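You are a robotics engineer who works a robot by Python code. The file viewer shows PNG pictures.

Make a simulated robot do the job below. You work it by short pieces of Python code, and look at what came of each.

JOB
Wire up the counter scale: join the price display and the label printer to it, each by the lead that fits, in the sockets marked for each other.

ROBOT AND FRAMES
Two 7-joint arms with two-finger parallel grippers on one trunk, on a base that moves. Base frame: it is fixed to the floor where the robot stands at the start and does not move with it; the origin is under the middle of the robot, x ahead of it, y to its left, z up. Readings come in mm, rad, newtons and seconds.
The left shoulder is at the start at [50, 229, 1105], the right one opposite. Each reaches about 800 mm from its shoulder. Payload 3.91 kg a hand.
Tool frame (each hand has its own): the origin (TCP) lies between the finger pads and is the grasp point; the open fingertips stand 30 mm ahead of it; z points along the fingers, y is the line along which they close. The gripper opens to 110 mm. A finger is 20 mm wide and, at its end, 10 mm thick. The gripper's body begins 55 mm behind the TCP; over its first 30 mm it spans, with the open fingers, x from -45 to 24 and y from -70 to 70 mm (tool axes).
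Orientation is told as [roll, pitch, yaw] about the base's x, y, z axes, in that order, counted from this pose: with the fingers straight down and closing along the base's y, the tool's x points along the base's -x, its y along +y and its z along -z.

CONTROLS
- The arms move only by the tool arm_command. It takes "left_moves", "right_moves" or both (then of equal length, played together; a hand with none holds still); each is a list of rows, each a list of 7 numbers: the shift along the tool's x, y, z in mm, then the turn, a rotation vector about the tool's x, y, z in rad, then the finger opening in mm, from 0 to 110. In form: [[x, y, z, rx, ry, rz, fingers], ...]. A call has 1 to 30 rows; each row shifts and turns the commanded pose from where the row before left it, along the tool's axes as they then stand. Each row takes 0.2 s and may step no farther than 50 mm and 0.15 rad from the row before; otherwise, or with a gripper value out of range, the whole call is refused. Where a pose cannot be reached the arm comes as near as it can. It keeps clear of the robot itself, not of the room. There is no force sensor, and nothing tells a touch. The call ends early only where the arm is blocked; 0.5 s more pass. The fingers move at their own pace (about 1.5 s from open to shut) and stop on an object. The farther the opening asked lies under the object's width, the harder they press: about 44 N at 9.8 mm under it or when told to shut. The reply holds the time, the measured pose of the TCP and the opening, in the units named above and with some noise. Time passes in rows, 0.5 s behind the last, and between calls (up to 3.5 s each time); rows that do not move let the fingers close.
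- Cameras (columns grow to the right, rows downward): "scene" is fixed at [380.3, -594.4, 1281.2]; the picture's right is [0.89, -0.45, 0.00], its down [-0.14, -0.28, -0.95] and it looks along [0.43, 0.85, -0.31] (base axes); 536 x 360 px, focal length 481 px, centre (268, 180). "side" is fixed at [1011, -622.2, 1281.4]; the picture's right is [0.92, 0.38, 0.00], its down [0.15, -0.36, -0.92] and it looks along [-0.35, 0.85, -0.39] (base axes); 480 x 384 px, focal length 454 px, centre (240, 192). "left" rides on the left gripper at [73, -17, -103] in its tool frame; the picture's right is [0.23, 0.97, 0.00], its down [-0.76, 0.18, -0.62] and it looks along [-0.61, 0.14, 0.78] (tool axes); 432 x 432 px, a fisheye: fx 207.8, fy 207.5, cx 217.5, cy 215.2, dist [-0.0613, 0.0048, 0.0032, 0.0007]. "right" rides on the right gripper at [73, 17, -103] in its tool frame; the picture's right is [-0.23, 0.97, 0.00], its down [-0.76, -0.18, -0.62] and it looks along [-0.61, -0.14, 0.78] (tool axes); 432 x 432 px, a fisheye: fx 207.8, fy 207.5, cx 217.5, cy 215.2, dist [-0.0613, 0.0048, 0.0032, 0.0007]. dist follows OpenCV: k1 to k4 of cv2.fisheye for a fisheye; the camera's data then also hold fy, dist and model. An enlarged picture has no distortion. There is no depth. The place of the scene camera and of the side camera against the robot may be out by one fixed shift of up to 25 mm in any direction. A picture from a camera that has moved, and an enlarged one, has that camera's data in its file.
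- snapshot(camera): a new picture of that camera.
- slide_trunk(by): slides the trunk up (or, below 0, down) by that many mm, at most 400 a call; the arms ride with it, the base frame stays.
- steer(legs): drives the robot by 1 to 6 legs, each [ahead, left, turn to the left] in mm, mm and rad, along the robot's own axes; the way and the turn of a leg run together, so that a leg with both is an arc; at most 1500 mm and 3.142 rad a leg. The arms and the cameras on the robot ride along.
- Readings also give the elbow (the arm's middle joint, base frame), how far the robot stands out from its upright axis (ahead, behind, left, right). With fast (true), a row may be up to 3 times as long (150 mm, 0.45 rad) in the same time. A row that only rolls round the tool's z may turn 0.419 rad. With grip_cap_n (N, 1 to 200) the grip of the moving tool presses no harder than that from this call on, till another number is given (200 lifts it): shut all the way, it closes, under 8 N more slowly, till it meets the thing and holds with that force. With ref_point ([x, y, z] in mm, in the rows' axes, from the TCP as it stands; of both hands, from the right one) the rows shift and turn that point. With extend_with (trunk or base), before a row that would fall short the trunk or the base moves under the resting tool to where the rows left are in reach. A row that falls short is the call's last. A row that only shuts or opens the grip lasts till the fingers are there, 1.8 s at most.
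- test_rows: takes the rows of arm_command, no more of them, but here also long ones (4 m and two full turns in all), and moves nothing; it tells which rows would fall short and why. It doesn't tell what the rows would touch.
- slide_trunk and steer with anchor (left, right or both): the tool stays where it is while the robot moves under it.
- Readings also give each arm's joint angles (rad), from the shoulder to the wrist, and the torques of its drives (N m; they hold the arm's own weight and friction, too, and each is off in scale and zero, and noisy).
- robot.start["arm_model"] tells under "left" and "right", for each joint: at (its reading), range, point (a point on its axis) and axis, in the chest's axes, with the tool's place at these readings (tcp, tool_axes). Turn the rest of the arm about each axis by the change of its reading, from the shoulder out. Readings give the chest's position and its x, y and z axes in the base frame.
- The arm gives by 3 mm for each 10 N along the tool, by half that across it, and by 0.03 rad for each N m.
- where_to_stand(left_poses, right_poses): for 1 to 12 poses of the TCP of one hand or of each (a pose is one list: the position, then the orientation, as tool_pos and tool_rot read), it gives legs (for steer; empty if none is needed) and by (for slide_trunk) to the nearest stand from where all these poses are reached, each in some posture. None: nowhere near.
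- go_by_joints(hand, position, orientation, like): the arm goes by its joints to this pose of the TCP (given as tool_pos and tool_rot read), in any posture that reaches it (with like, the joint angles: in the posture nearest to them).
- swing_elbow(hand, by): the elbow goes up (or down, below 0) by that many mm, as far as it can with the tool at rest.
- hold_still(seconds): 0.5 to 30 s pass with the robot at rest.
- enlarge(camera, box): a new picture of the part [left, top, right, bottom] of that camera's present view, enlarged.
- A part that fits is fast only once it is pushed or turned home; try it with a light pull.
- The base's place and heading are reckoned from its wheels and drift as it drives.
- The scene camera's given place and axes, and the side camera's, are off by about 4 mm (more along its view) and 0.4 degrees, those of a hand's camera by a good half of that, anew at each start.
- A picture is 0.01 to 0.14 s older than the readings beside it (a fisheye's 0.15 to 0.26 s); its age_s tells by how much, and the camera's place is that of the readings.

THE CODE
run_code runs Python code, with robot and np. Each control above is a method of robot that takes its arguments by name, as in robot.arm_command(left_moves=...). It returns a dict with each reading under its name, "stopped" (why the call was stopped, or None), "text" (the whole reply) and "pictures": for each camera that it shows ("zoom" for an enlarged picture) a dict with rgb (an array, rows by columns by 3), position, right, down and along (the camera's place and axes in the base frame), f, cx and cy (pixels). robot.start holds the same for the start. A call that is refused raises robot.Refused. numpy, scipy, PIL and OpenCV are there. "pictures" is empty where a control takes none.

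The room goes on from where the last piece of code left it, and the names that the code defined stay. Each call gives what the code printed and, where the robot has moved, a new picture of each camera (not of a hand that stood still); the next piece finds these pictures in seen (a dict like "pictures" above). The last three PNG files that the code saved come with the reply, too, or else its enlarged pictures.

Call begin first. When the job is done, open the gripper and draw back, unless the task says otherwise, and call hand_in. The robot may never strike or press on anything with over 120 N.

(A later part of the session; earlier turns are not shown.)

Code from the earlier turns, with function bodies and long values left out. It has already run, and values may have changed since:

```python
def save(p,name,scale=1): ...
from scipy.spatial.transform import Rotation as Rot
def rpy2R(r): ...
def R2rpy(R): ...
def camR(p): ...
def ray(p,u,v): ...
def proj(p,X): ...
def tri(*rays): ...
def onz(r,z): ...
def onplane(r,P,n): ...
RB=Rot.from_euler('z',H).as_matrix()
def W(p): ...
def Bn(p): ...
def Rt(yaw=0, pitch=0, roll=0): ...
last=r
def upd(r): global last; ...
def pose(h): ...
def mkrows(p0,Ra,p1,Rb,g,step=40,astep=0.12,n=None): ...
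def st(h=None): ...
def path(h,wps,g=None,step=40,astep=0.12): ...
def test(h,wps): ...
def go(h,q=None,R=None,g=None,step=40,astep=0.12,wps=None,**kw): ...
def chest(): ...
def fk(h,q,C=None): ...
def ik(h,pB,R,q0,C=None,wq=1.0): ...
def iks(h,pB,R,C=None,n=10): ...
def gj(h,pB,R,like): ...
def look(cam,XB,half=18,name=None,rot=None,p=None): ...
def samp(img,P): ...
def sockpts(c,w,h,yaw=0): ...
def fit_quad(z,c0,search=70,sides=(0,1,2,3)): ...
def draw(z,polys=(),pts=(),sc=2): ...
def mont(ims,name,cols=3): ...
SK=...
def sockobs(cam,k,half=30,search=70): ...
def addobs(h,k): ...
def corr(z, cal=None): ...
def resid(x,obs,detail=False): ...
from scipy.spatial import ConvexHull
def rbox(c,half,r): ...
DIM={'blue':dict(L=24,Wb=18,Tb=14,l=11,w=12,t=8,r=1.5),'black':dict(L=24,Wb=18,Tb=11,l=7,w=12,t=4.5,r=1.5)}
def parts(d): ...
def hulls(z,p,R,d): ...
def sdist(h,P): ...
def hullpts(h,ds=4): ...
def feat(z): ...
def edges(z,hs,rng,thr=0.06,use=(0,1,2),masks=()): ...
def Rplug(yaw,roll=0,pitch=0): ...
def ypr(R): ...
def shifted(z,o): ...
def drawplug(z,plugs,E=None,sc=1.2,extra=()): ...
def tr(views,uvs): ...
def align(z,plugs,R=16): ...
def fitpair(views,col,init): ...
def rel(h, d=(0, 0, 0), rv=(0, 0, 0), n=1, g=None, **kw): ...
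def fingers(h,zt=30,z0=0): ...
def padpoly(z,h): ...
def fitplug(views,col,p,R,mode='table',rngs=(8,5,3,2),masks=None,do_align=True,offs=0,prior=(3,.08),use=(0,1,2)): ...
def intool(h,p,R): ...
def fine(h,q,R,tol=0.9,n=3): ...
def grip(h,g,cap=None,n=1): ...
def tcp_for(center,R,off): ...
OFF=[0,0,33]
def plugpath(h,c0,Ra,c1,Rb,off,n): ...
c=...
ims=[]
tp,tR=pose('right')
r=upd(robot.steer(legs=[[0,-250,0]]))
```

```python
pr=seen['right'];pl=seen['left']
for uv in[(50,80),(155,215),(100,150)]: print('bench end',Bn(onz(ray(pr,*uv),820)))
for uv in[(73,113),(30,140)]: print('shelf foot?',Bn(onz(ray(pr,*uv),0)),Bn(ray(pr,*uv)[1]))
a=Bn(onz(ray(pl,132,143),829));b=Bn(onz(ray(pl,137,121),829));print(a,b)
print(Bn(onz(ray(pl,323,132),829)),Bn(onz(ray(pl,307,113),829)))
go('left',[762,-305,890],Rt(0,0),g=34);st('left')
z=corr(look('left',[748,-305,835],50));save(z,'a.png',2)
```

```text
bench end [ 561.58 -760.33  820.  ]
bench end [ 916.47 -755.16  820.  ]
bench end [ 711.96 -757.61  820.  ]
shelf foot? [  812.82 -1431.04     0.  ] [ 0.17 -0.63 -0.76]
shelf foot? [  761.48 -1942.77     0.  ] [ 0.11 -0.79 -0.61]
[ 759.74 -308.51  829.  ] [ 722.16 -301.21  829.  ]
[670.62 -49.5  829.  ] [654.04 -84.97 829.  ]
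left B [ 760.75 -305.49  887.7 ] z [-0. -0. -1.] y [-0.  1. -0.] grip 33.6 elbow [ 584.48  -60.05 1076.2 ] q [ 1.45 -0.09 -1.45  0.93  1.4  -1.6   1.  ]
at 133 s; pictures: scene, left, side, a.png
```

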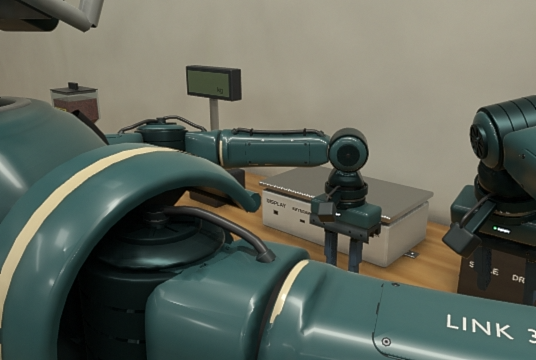

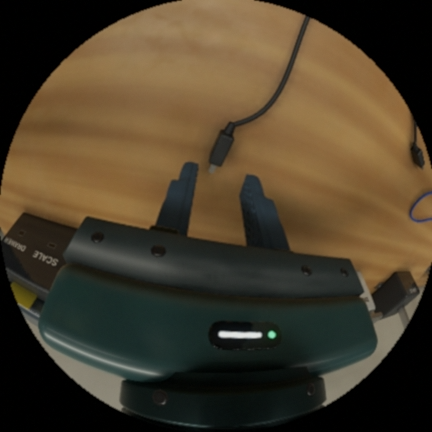

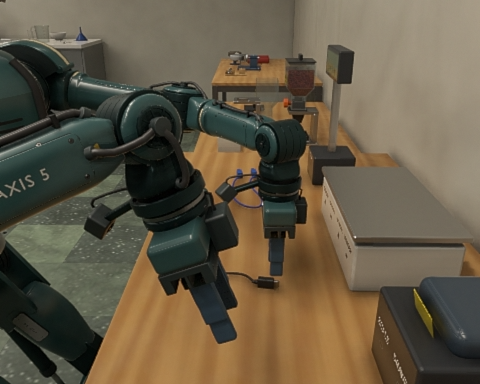

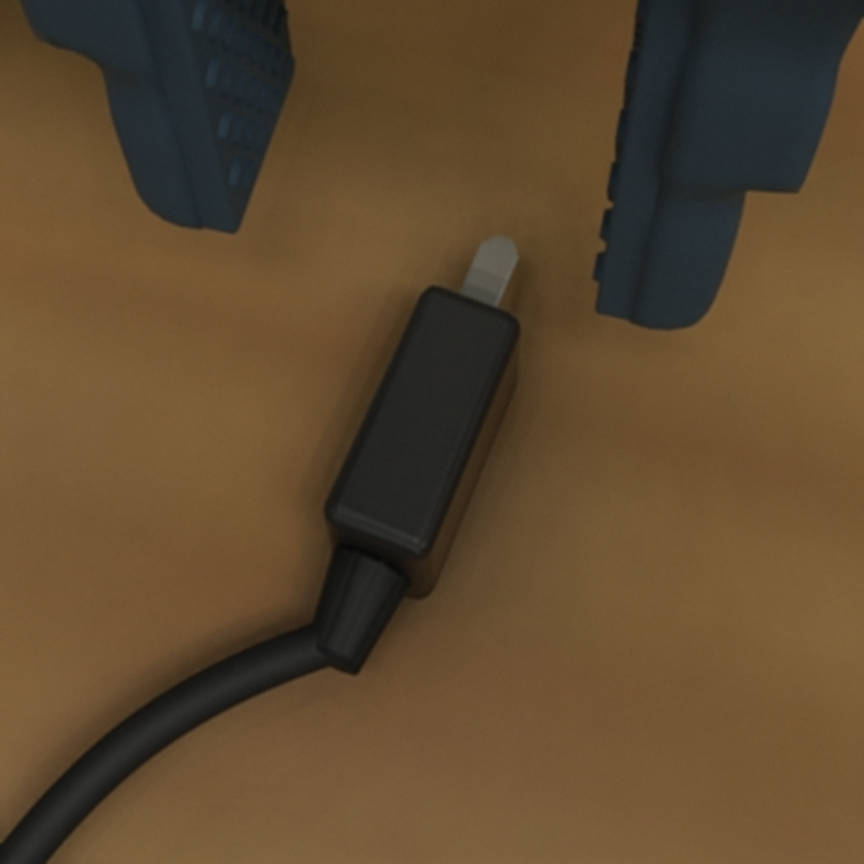

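```python
def init_table(z,front,rear,sc=2,zc=829):
    # centres of the top face's front and rear edges
    a=Bn(onz(ray(z,front[0]/sc,front[1]/sc),zc+8.5));b=Bn(onz(ray(z,rear[0]/sc,rear[1]/sc),zc+8.5))
    yaw=np.degrees(np.arctan2(*(a-b)[1::-1]));R=Rplug(yaw,90);c=(a+b)/2;c[2]=zc
    return W(c)+14*R[:,0],R
def fit2(views,col,p,R,**kw):
    p,R,off,E=fitplug(views,col,p,R,**kw);kw['do_align']=False;kw['rngs']=(4,3,2,2)
    return fitplug(views,col,p,R,**kw)
p,R=init_table(z,(475,300),(378,530))
p,R,off,E=fit2([z],'black',p,R);print(Bn(p),ypr(R))
i1=drawplug(z,[(p,R,DIM['black'])],E[0],1.6,padpoly(z,'left'))
yaw=ypr(R)[0];ga=Bn(p+3*R[:,0]);ga[2]=868
go('left',ga,Rt(yaw,0),g=30,step=10);print(fine('left',ga,Rt(yaw,0)))
z=corr(look('left',Bn(p-10*R[:,0]),45));p,R,off,E=fit2([z],'black',p,R);print(Bn(p),ypr(R),intool('left',p,R))
mont([i1,drawplug(z,[(p,R,DIM['black'])],E[0],1.6,padpoly(z,'left'))],'a.png')
```

```text
[ 759.33 -308.5   828.42] [-9.37 -0.27 90.67]
[0.79 0.57 0.2 ]
[ 758.84 -309.27  827.59] [-9.4  -0.44 90.31] (array([ 2.63, -0.18, 40.21]), array([[-1.  ,  0.01,  0.  ],
       [-0.  , -0.  , -1.  ],
       [-0.01, -1.  ,  0.  ]]))
at 137 s; pictures: scene, left, side, a.png
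```

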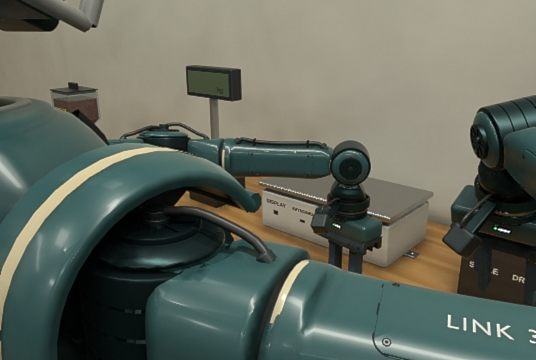

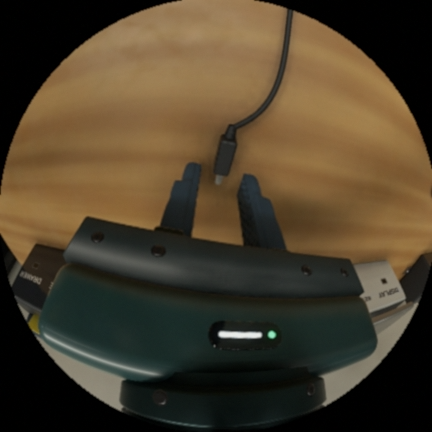

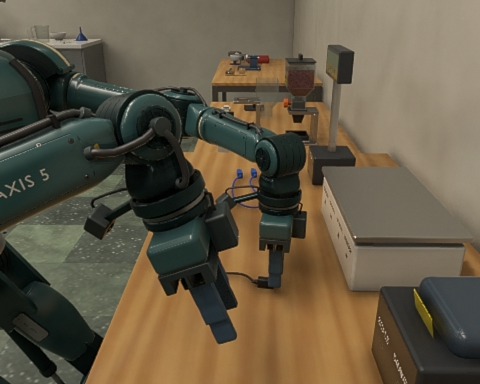

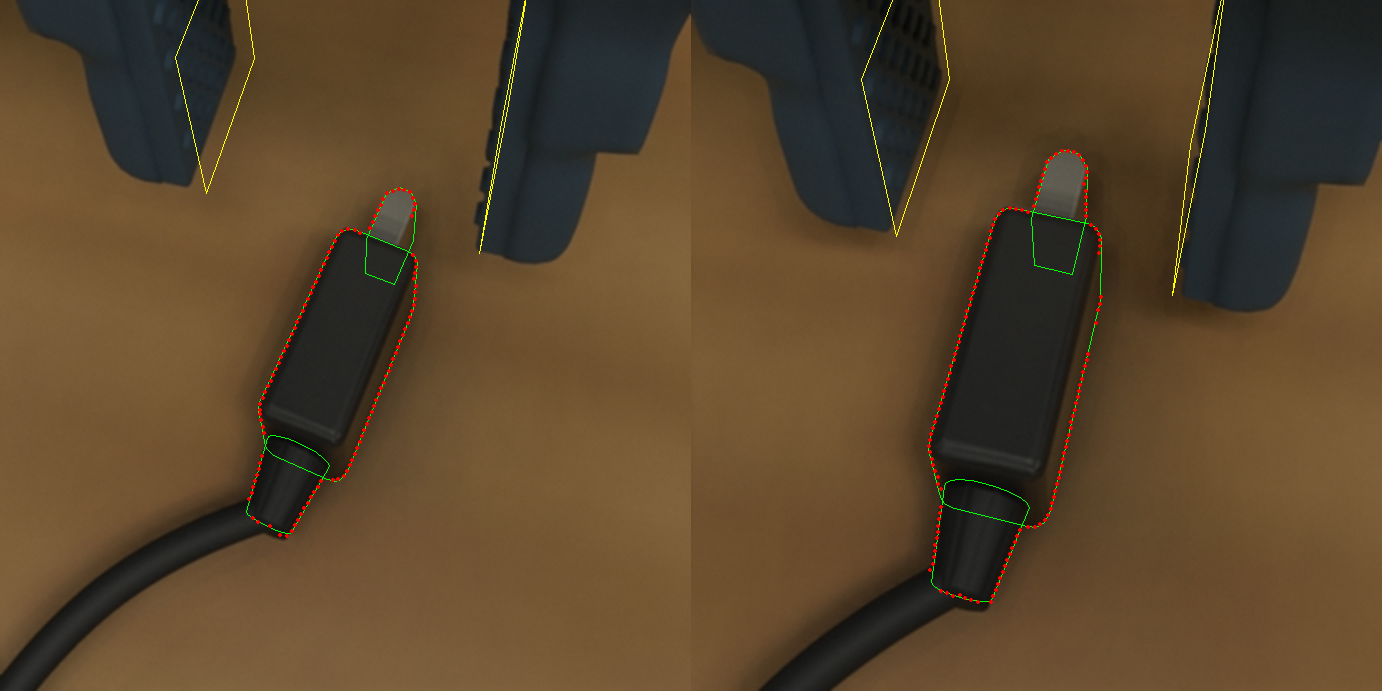

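```python
rel('left',(0,0,-13.5),n=3);st('left');print(intool('left',p,R)[0])
grip('left',0,35,3);print(last['left_grip_width'])
pin,Rin=intool('left',p,R)
rel('left',(0,0,30),n=4)
def fmask(z,h,z0=-20):
    return [ConvexHull(proj(z,f)) for f in fingers(h,z0=z0)]
def held(h,pin,Rin):
    tp,tR=pose(h);return tp+tR@pin,tR@Rin
pin[1]=0;p,R=held('left',pin,Rin)
z=corr(look('left',Bn(p-12*R[:,0]),42))
p,R,off,E=fit2([z],'black',p,R,mode='free',masks=[fmask(z,'left')],prior=(2,.03),do_align=8)
pin,Rin=intool('left',p,R);print(pin,ypr(R))
drawplug(z,[(p,R,DIM['black'])],E[0],2,padpoly(z,'left')).save('a.png')
```

```text
left B [ 762.2  -311.56  854.3 ] z [-0.  0. -1.] y [0.16 0.99 0.  ] grip 29.5 elbow [ 579.82  -71.96 1058.1 ] q [ 1.41 -0.12 -1.5   0.87  1.39 -1.53  0.82]
[ 3.66  1.69 26.71]
10.7
[ 3.22 -0.24 26.66] [-10.27  -0.    90.41]
at 140 s; pictures: scene, left, side, a.png
```

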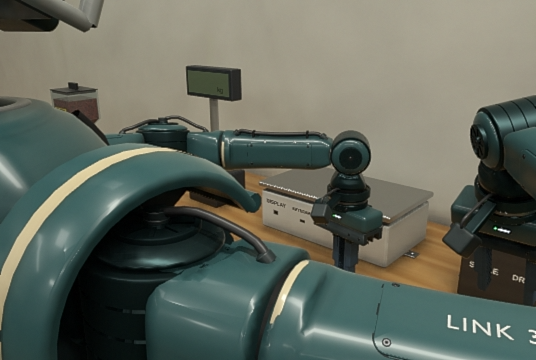

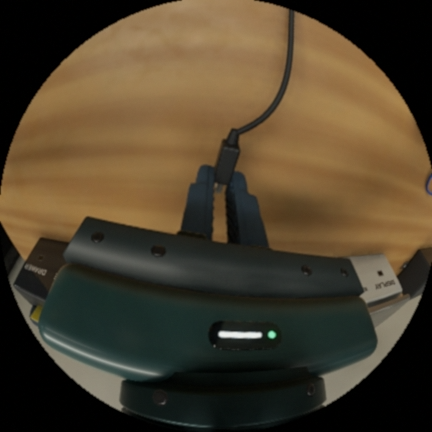

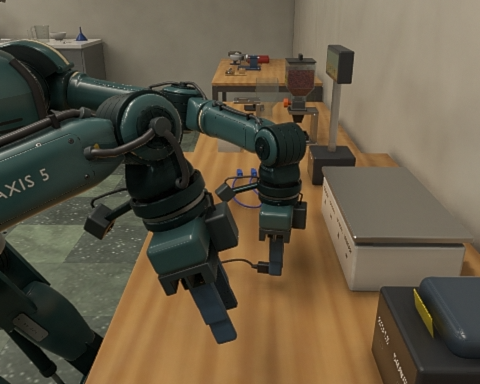

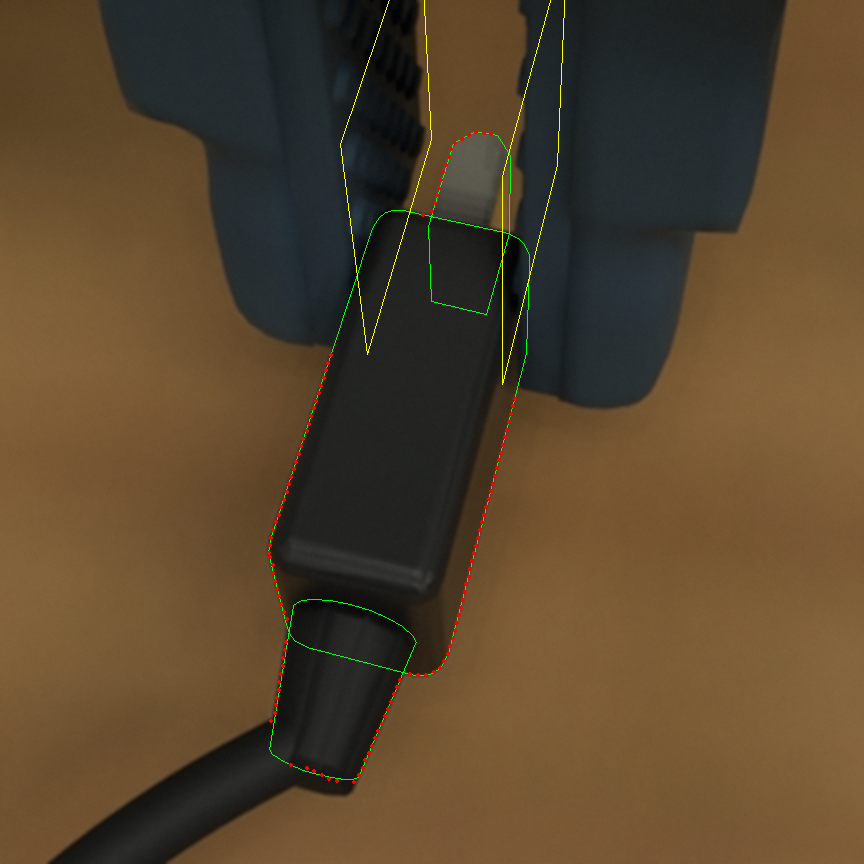

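```python
for c_ in DIM.values(): c_.update(bl=10,b1=3.0)
def tool_for(pB,Rp,pin,Rin):
    Rtool=Rp@Rin.T; return np.array(pB,float)-Bn(Rtool@pin),Rtool
PITCH=30
def Bgrasp(p,R,back=0,xB=-19,zt=23):
    Rb=R@RB.T@Rt(0,PITCH); return Bn(p+xB*R[:,0]-(zt+back)*Rb[:,2]),Rb
HP=np.array([750,-290,910.]);HR=Rplug(0,45)
qa,Ra=tool_for(HP,HR,pin,Rin)
qb,Rb=Bgrasp(W(HP),HR,45)
test('left',[(qa,Ra)])
go('left',qa,Ra,step=10,astep=.07)
test('right',[(qb+[0,-40,30],Rb),(qb,Rb),Bgrasp(W(HP),HR,0)])
st()
```

```text
every row is in reach
every row is in reach
left B [ 752.92 -272.62  928.3 ] z [ 0.   -0.71 -0.7 ] y [-0.01  0.7  -0.71] grip 10.7 elbow [ 553.71   80.69 1002.6 ] q [ 1.17  0.37 -1.1   1.41  1.64 -1.19  0.87]
right B [ 682.  -577.4  992.1] z [ 0.35 -0.   -0.94] y [-0.  1. -0.] grip 40.1 elbow [ 389.3  -764.59 1111.2 ] q [ 1.54  1.28 -1.33  2.03  1.42 -1.5   0.74]
at 143 s; pictures: scene, left, side
```

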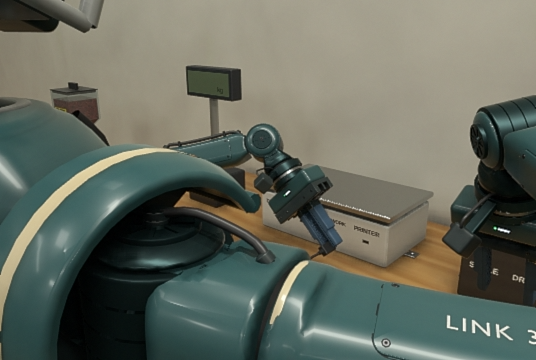

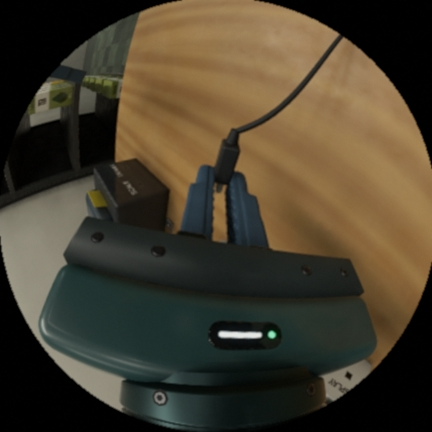

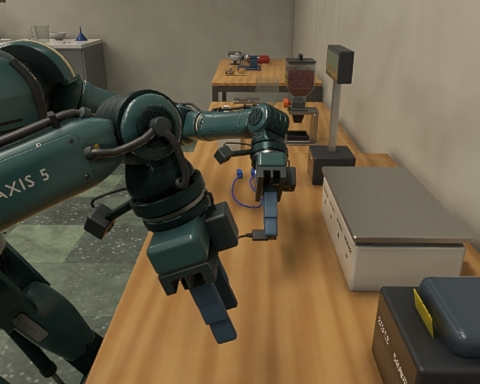

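```python
go('right',wps=[(qb+[0,-40,30],Rb),(qb,Rb)],g=32,step=20,astep=.1);upd(robot.hold_still(seconds=.5));st()
p,R=held('left',pin,Rin)
zr=corr(look('right',Bn(p-12*R[:,0]),42));zl=corr(look('left',Bn(p-12*R[:,0]),55))
p2,R2,off,E=fit2([zr],'black',p,R,mode='free',masks=[fmask(zr,'left')+fmask(zr,'right')],prior=(3,.02),do_align=30)
print(Bn(p),ypr(R),Bn(p2),ypr(R2),R.T@(p2-p))
mont([drawplug(zr,[(p2,R2,DIM['black'])],E[0],1.8,padpoly(zr,'right')),drawplug(zl,[(p,R,DIM['black'])],None,1.8,padpoly(zl,'right'))],'a.png')
```

```text
left B [ 752.93 -272.3   928.2 ] z [ 0.   -0.71 -0.71] y [-0.01  0.71 -0.71] grip 10.7 elbow [ 555.27   82.43 1006.  ] q [ 1.17  0.37 -1.1   1.41  1.64 -1.18  0.86]
right B [ 697.44 -330.97  952.  ] z [ 0.5   0.61 -0.61] y [0.   0.71 0.71] grip 31.9 elbow [ 465.85 -716.29 1050.2 ] q [ 1.23  0.95 -1.33  2.15  1.06 -0.78  1.52]
[ 749.72 -291.4   909.6 ] [-0.01 -0.1  45.21] [ 753.08 -288.82  907.88] [-0.47 -0.55 44.51] [ 3.36  0.59 -3.05]
at 147 s; pictures: scene, right, side, a.png
```

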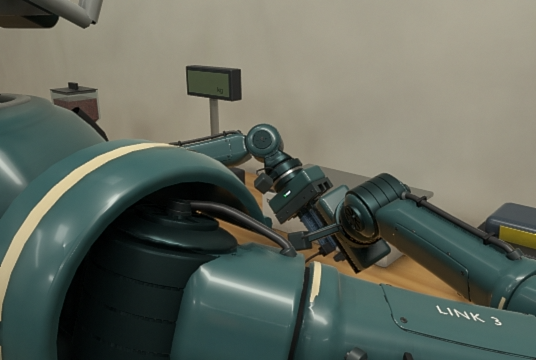

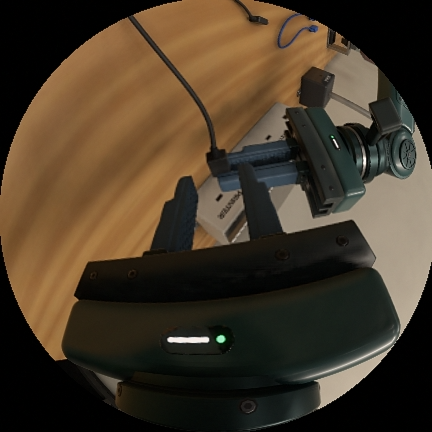

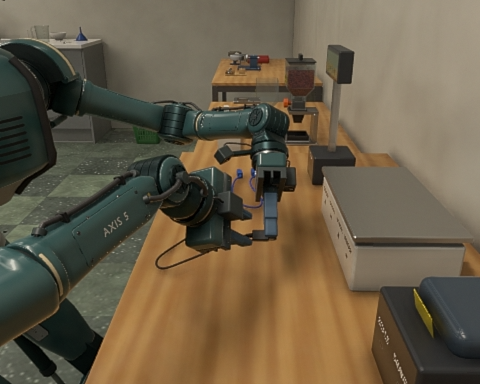

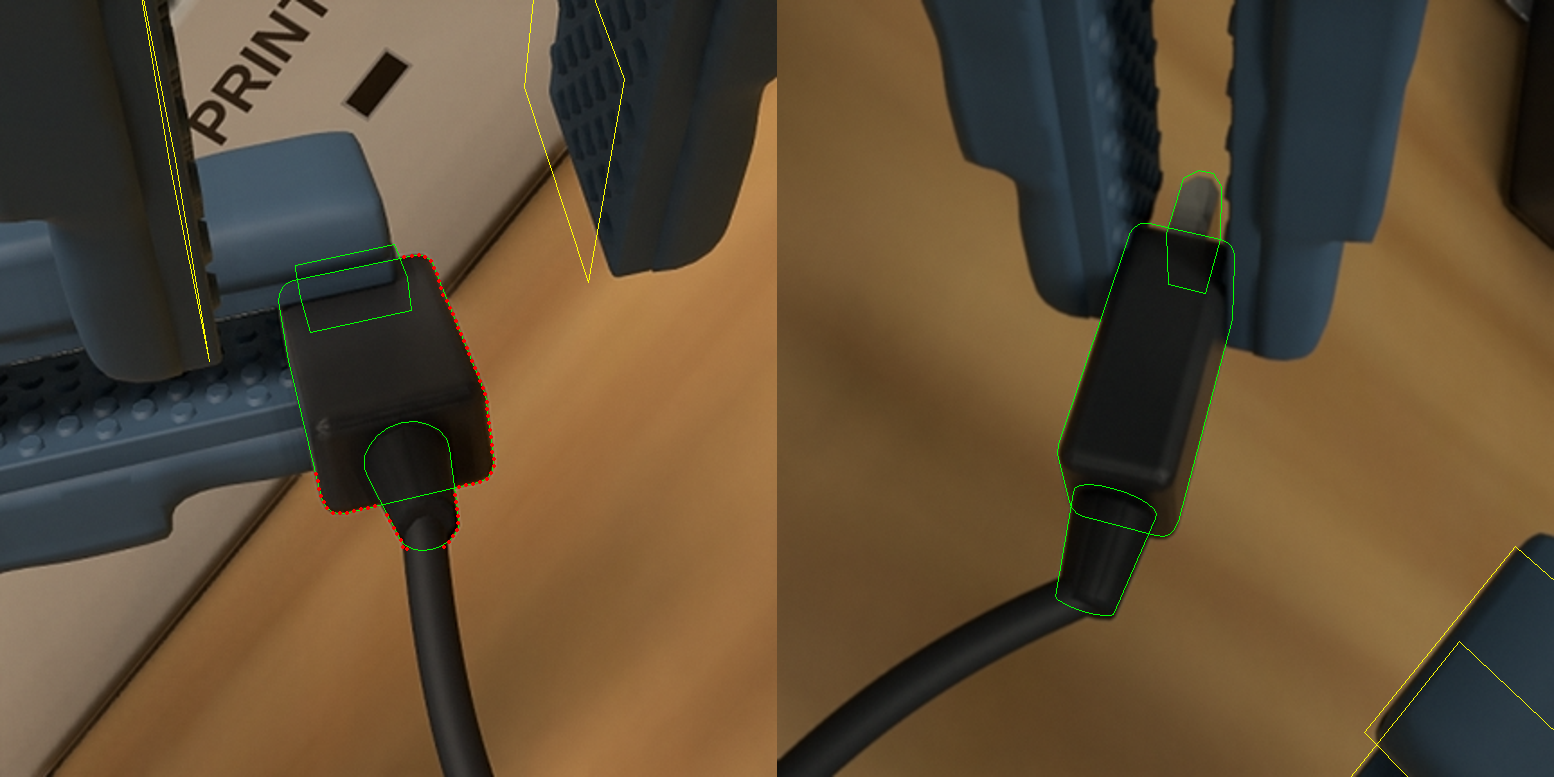

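```python
def hview(name='a.png'):
    p,R=held('left',pin,Rin)
    zr=corr(look('right',Bn(p-14*R[:,0]),42));zl=corr(look('left',Bn(p-14*R[:,0]),50))
    mont([drawplug(zr,[(p,R,DIM['black' if COL=='black' else 'blue'])],None,1.7,padpoly(zr,'right')),drawplug(zl,[(p,R,DIM[COL])],None,1.7,padpoly(zl,'right'))],name)
    tp,tR=pose('right');print('right grip point in plug frame',R.T@(tp+23*tR[:,2]-p),'angle',np.degrees(Rot.from_matrix((R@RB.T@Rt(0,PITCH)).T@tR).as_rotvec()))
    return zr,zl
COL='black'
p,R=held('left',pin,Rin)
q,Rb=Bgrasp(p+R@[0,1.5,0],R,14);go('right',q,Rb,step=10);hview('a.png');
```

```text
right grip point in plug frame [-25.74   0.28  11.39] angle [-0.29 -0.05  0.32]
at 148 s; pictures: scene, right, side, a.png
```

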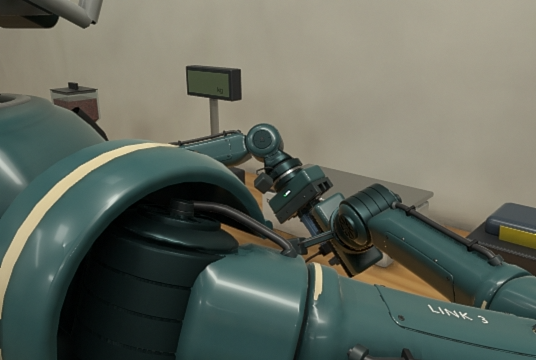

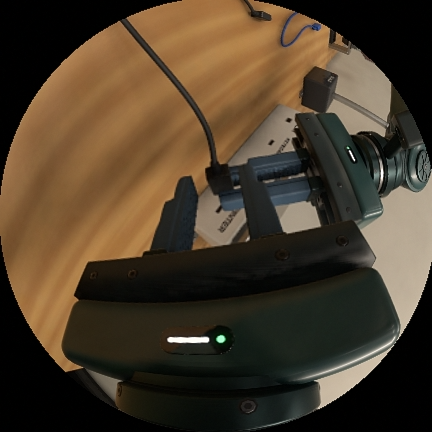

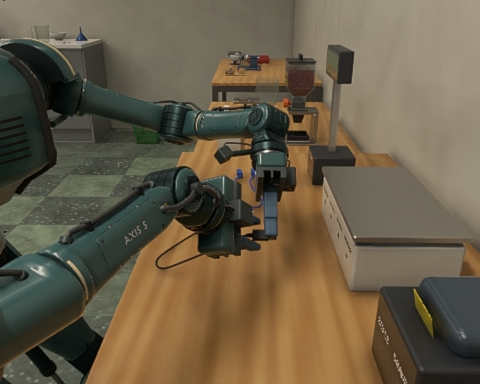

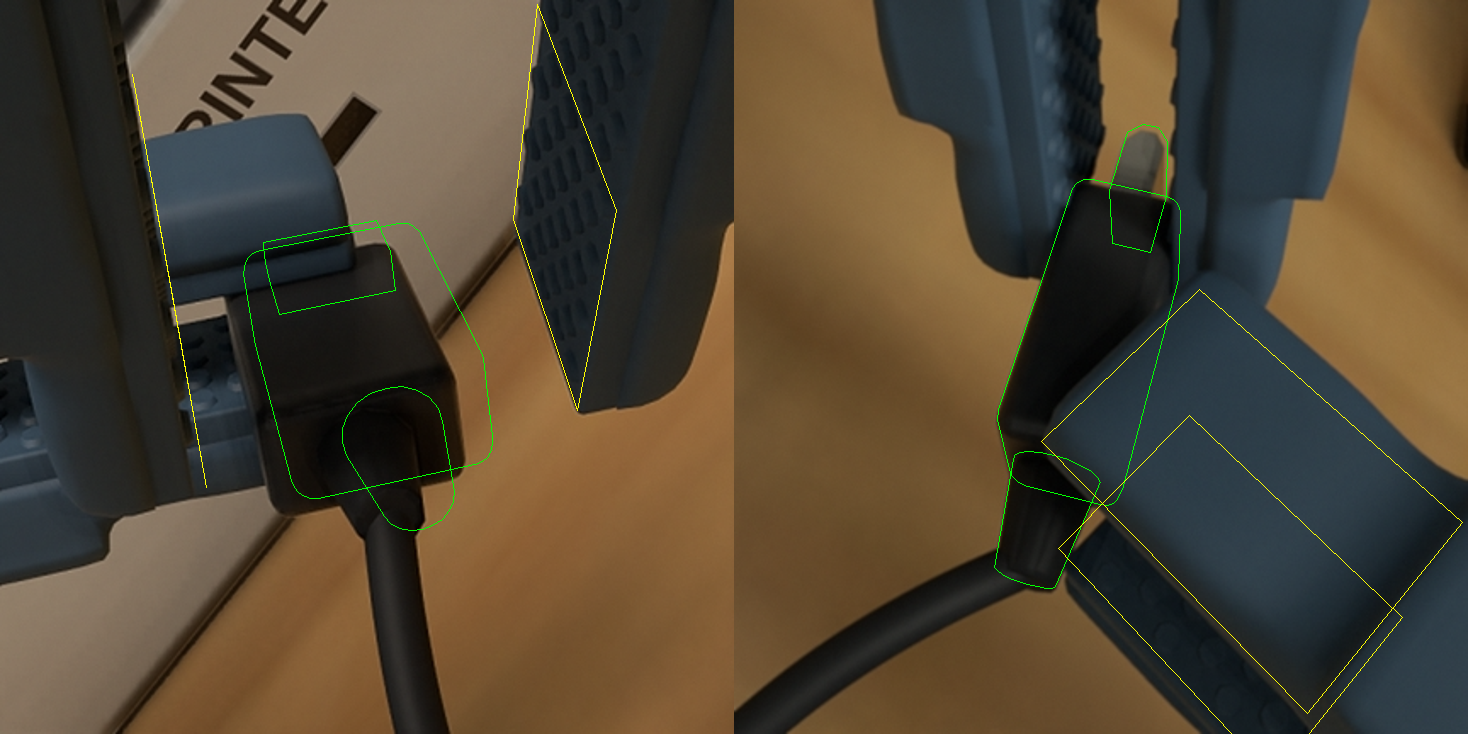

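```python
p,R=held('left',pin,Rin)
q,Rb=Bgrasp(p+R@[0,2.0,-0.5],R,0);go('right',q,Rb,step=5);hview('a.png');
zs=look('side',Bn(p)+[-14,0,15],32,'b.png')
```

```text
right grip point in plug frame [-17.84   3.39  -0.39] angle [ 0.3   0.05 -0.22]
at 149 s; pictures: scene, right, side, a.png, b.png
```

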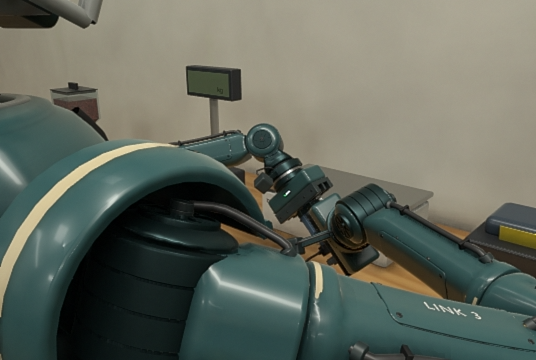

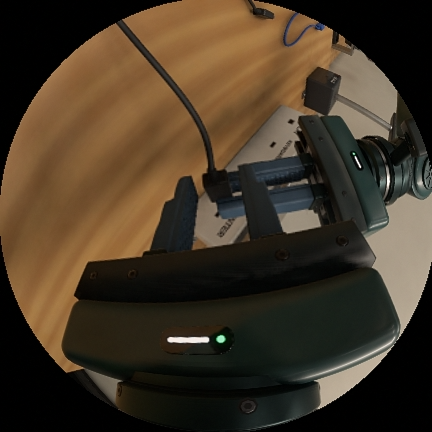

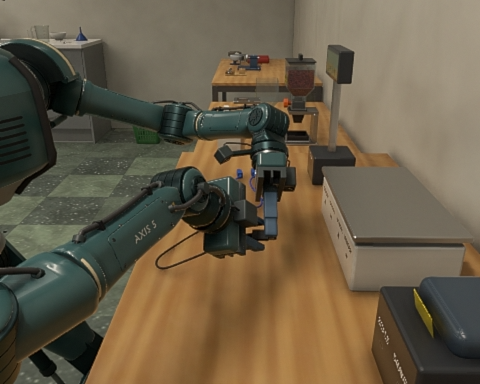

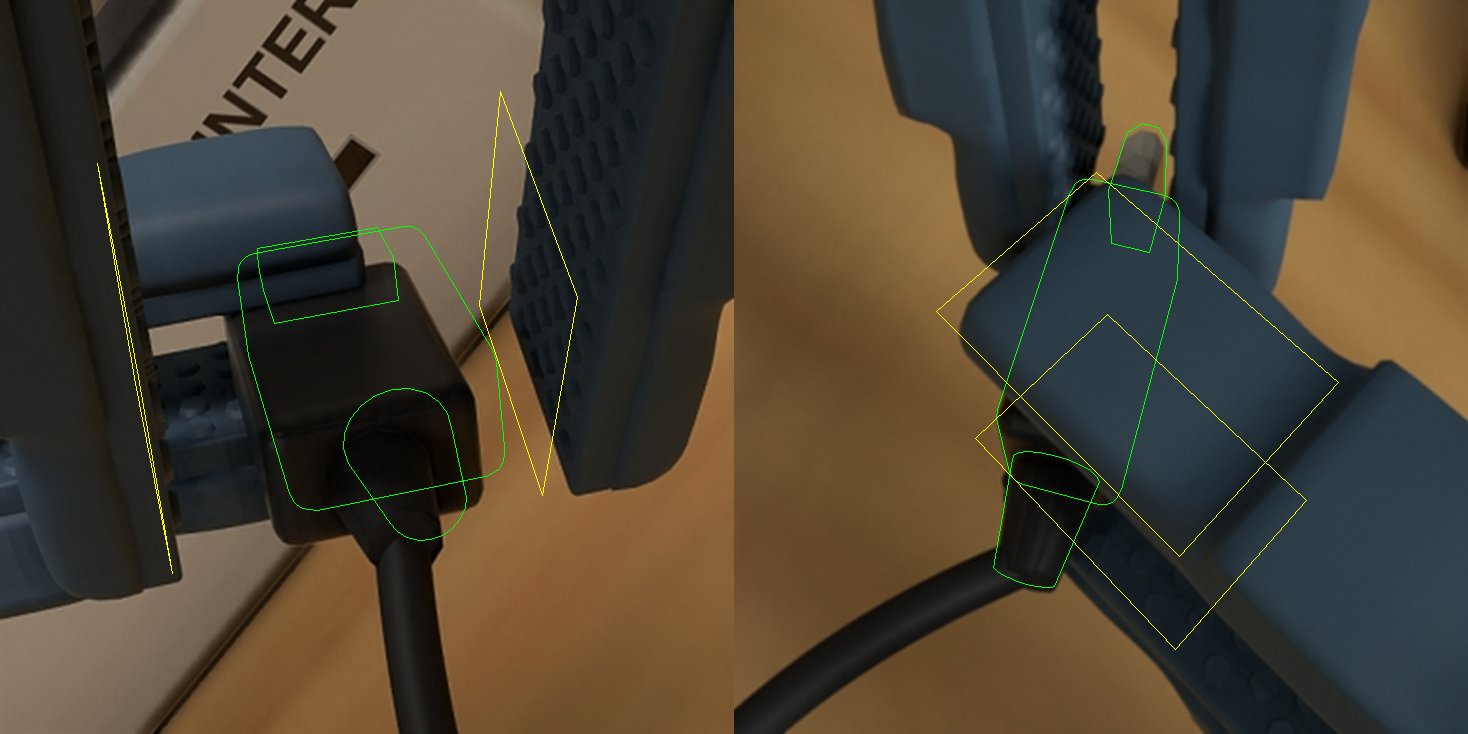

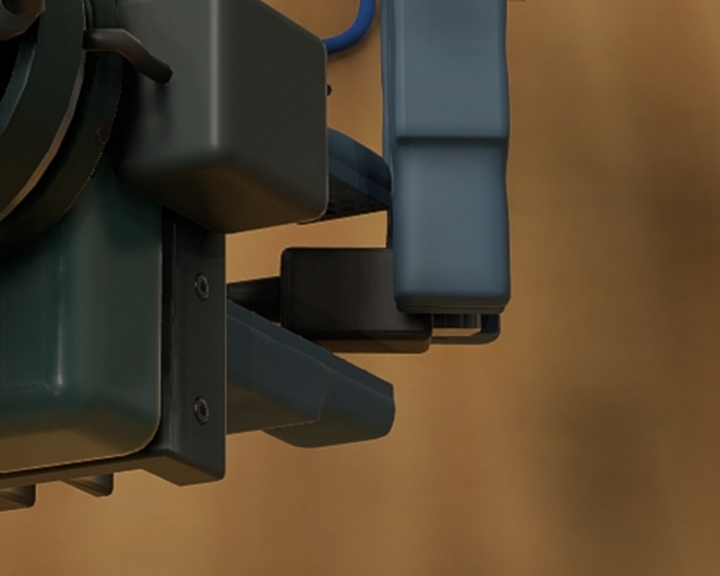

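```python
p,R=held('left',pin,Rin)
rel('right',Bn(R@[-0.3,0,-1.5]))
grip('right',0,200,4);print(last['right_grip_width'],last['left_grip_width']);hview('a.png')
p,R=held('left',pin,Rin);pinB,RinB=intool('right',p,R);print(pinB)
```

```text
16.4 10.7
right grip point in plug frame [-18.51   1.72  -2.  ] angle [ 0.23  0.33 -0.39]
[-17.07  -1.81  30.43]
at 151 s; pictures: scene, right, side, a.png
```

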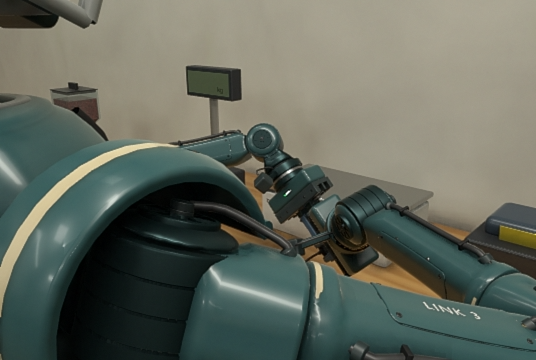

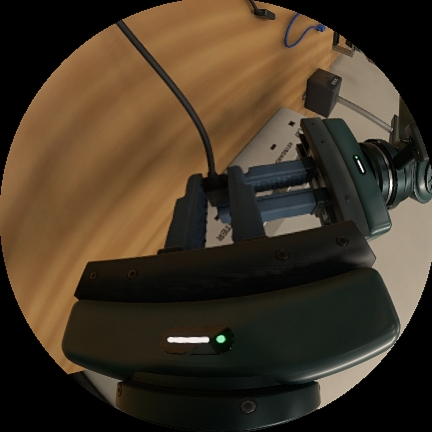

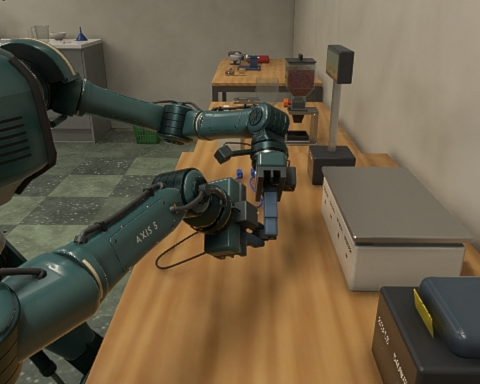

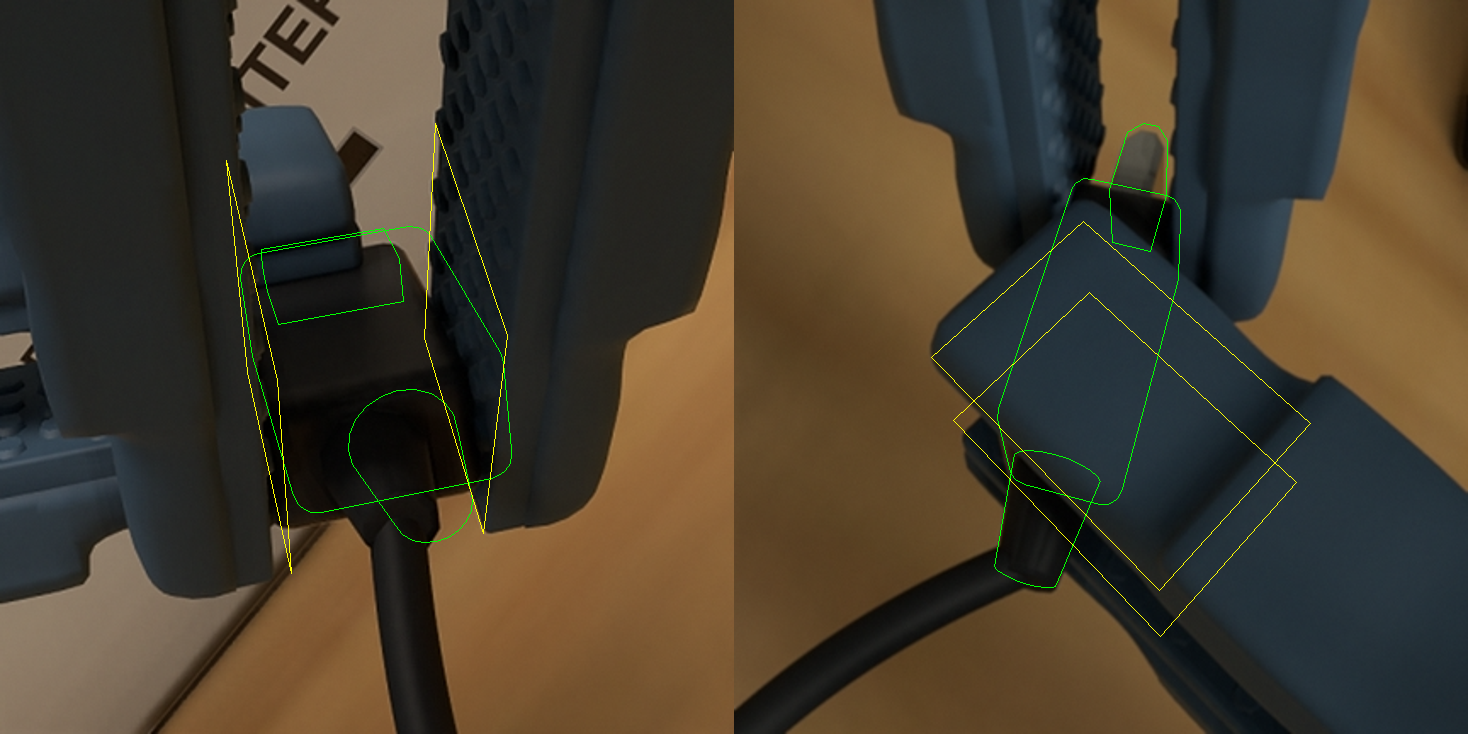

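```python
grip('left',26,None,2);print(last['left_grip_width'],last['right_grip_width'])
p,R=held('right',pinB,RinB);tp,tR=pose('left')
go('left',wps=[(Bn(tp+8*R[:,0]),tR),(Bn(tp+12*R[:,0]-50*tR[:,2]),tR),(Bn(tp+12*R[:,0]-60*tR[:,2])+[-10,60,0],tR)],step=12)
pinB[1]=0
q,Rq=tool_for([790,-340,885],Rplug(0,0),pinB,RinB)
go('right',q,Rt(0,PITCH),step=12,astep=.07);st()
p,R=held('right',pinB,RinB)
zr=corr(look('right',Bn(p-12*R[:,0]),42));drawplug(zr,[(p,R,DIM[COL])],None,2).save('a.png')
```

```text
26.0 16.4
left B [ 755.46 -167.85  970.8 ] z [ 0.   -0.71 -0.71] y [-0.01  0.71 -0.71] grip 26.0 elbow [ 528.76  145.08 1018.7 ] q [ 1.18  0.59 -0.97  1.49  1.77 -1.34  0.77]
right B [ 759.92 -342.    903.9 ] z [ 0.5   0.   -0.86] y [0. 1. 0.] grip 16.4 elbow [ 553.72 -620.38 1079.7 ] q [ 1.46  0.56 -1.57  1.81  0.96 -1.39  1.32]
at 158 s; pictures: scene, right, left, side, a.png
```

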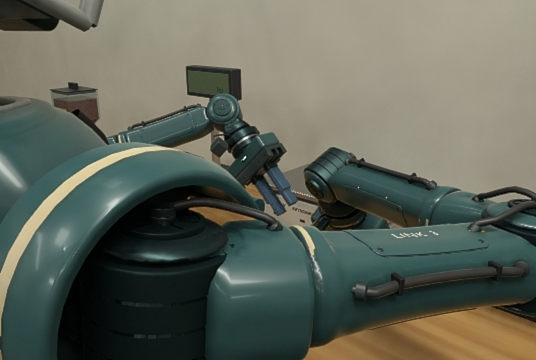

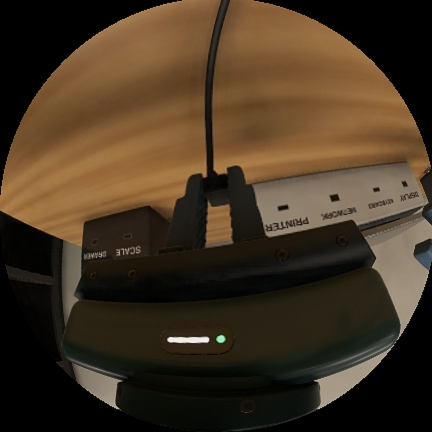

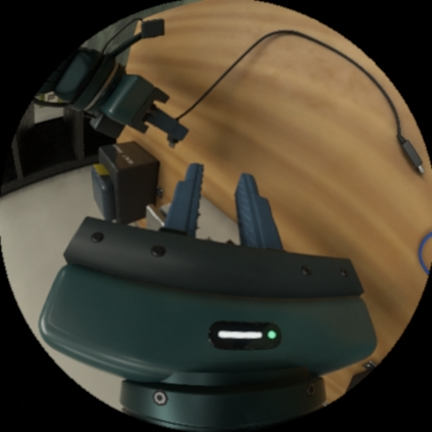

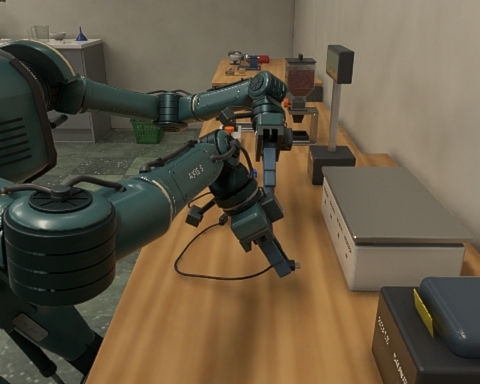

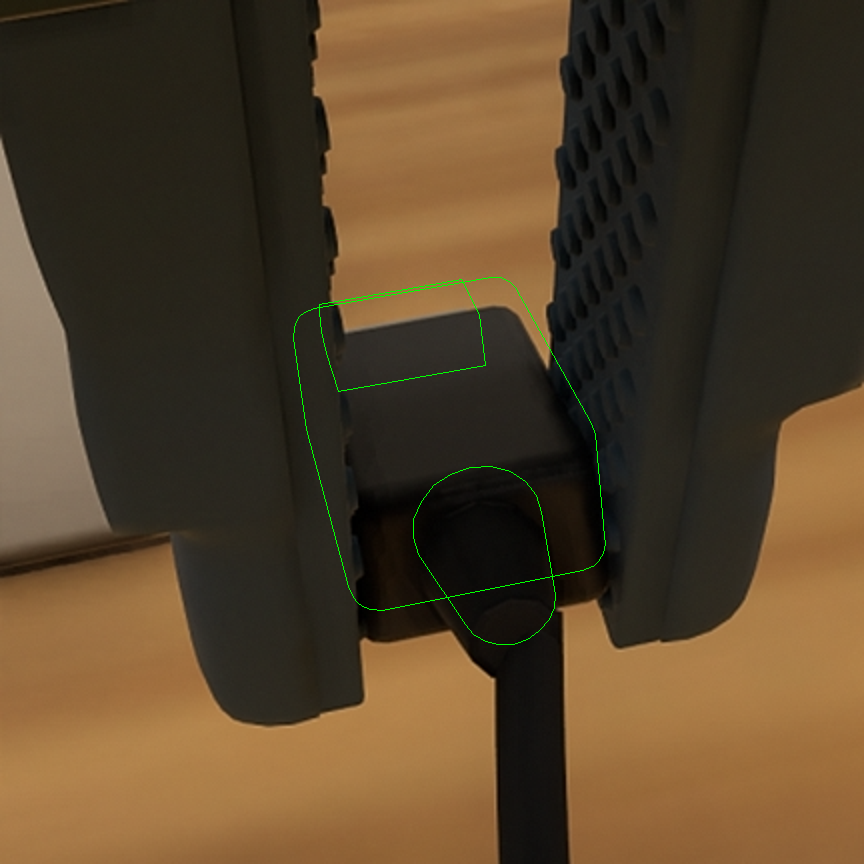

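```python
pinB=pinB+np.array([0.8,0,1.5])
K='prn';sc_=SK[K]['c'];print(sc_)
q,Rq=tool_for(sc_+[-34,0,0],Rplug(0,0),pinB,RinB)
def obs_pose(sc_,dx=-103,db=130,dz=30,yaw=-60,pitch=45): return sc_+[dx,db,dz],Rt(yaw,pitch)
test('right',[(q+[-20,0,10],Rt(0,PITCH)),(q,Rt(0,PITCH)),(q+[36,0,0],Rt(0,PITCH))])
test('left',[(obs_pose(sc_)[0]+[-10,60,40],obs_pose(sc_)[1]),obs_pose(sc_)])
go('right',wps=[(q+[-20,0,10],Rt(0,PITCH)),(q,Rt(0,PITCH))],step=10)
go('left',wps=[(obs_pose(sc_)[0]+[-10,60,40],obs_pose(sc_)[1]),obs_pose(sc_)],g=60,step=25,astep=.1);upd(robot.hold_still(seconds=.5));st()
p,R=held('right',pinB,RinB)
zr=corr(look('right',sc_+[-28,0,0],40));zl=corr(look('left',sc_+[-20,0,0],30))
def skp(K): s=SK[K];return sockpts(s['c'],s['w'],s['h'],0.004)
mont([drawplug(z,[(p,R,DIM[COL])],None,1.7,[(proj(z,skp(K)),'red')]) for z in(zr,zl)],'a.png')
```

```text
[ 883.05 -494.49  865.28]
every row is in reach
left hand would fall short: row 2 (row 2: the arm would meet the other arm; short by 20.0 mm and 0.0 rad; the last pose is in reach with the trunk moved by 150.0 mm; with extend_with the robot looks for a place from which the rows are in reach)
left B [ 780.11 -364.74  895.8 ] z [ 0.35 -0.62 -0.7 ] y [ 0.86  0.5  -0.01] grip 60.0 elbow [568.75  11.75 992.7 ] q [ 1.19  0.15 -1.26  1.37  1.08 -0.93  0.1 ]
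right B [ 818.99 -492.78  884.5 ] z [ 0.5   0.   -0.87] y [0. 1. 0.] grip 16.4 elbow [ 496.39 -692.76 1071.6 ] q [ 1.43  0.84 -1.54  1.63  1.07 -1.15  0.9 ]
at 166 s; pictures: scene, right, left, side, a.png
```

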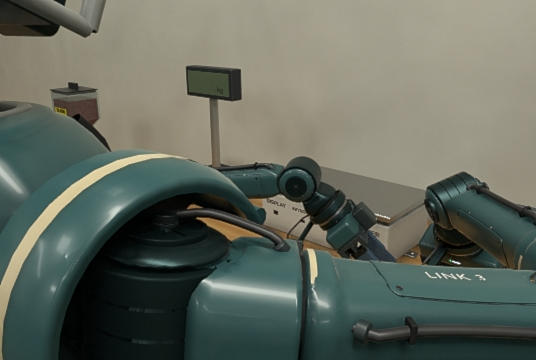

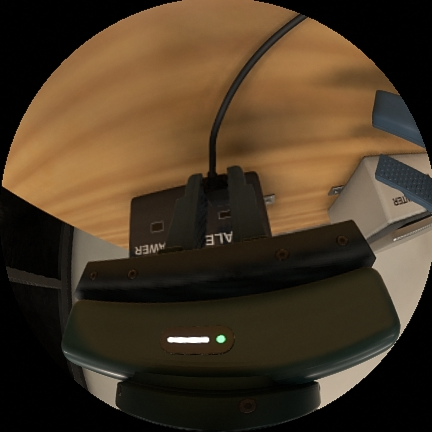

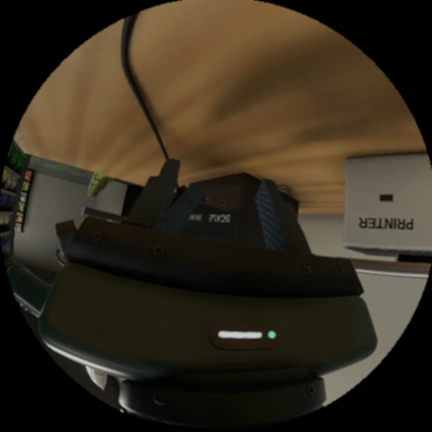

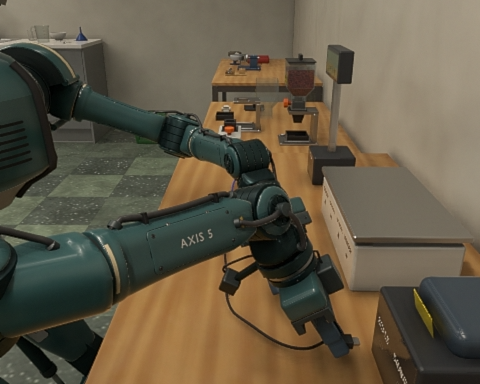

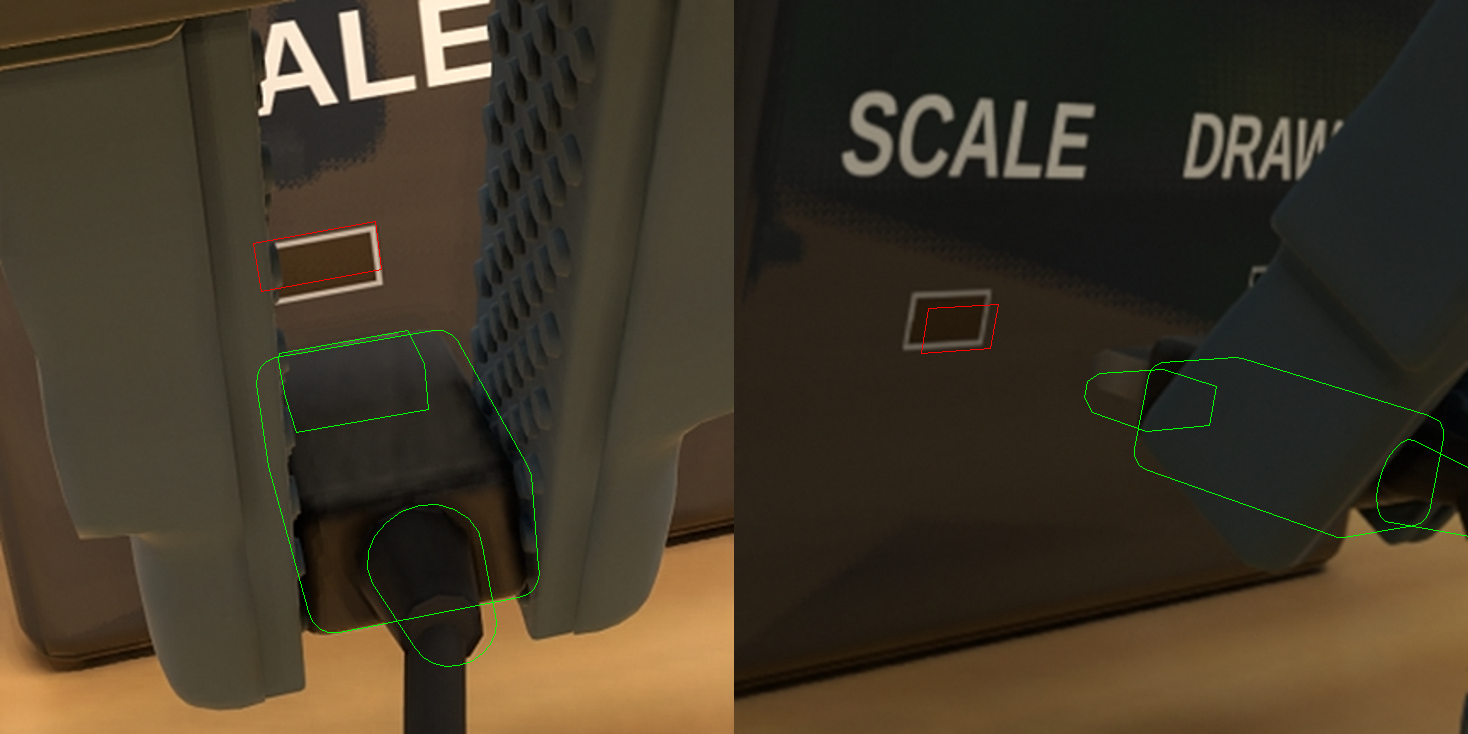

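```python
def enh(z,gain=None):
    im=z['rgb'].astype(float); lo=np.percentile(im,1);hi=np.percentile(im,92) if gain is None else lo+255/gain
    z2=dict(z);z2['rgb']=np.clip((im-lo)/(hi-lo),0,1)**.9*255;z2['rgb']=z2['rgb'].astype(np.uint8);return z2
rel('right',(12,0,0),n=4);upd(robot.hold_still(seconds=.5));st('right')
zr=corr(look('right',sc_+[-18,0,0],36));zl=corr(look('left',sc_+[-14,0,0],18));zs=look('side',sc_+[-16,0,14],24)
draw(enh(zl),sc=2).save('a.png');draw(enh(zs),sc=2).save('b.png');draw(enh(zr),sc=2).save('c.png')
```

```text
right B [ 830.63 -491.95  884.5 ] z [ 0.5  -0.   -0.87] y [ 0.  1. -0.] grip 16.4 elbow [ 506.01 -687.56 1074.6 ] q [ 1.43  0.81 -1.54  1.57  1.08 -1.14  0.87]
at 168 s; pictures: scene, right, side, a.png, b.png, c.png
```

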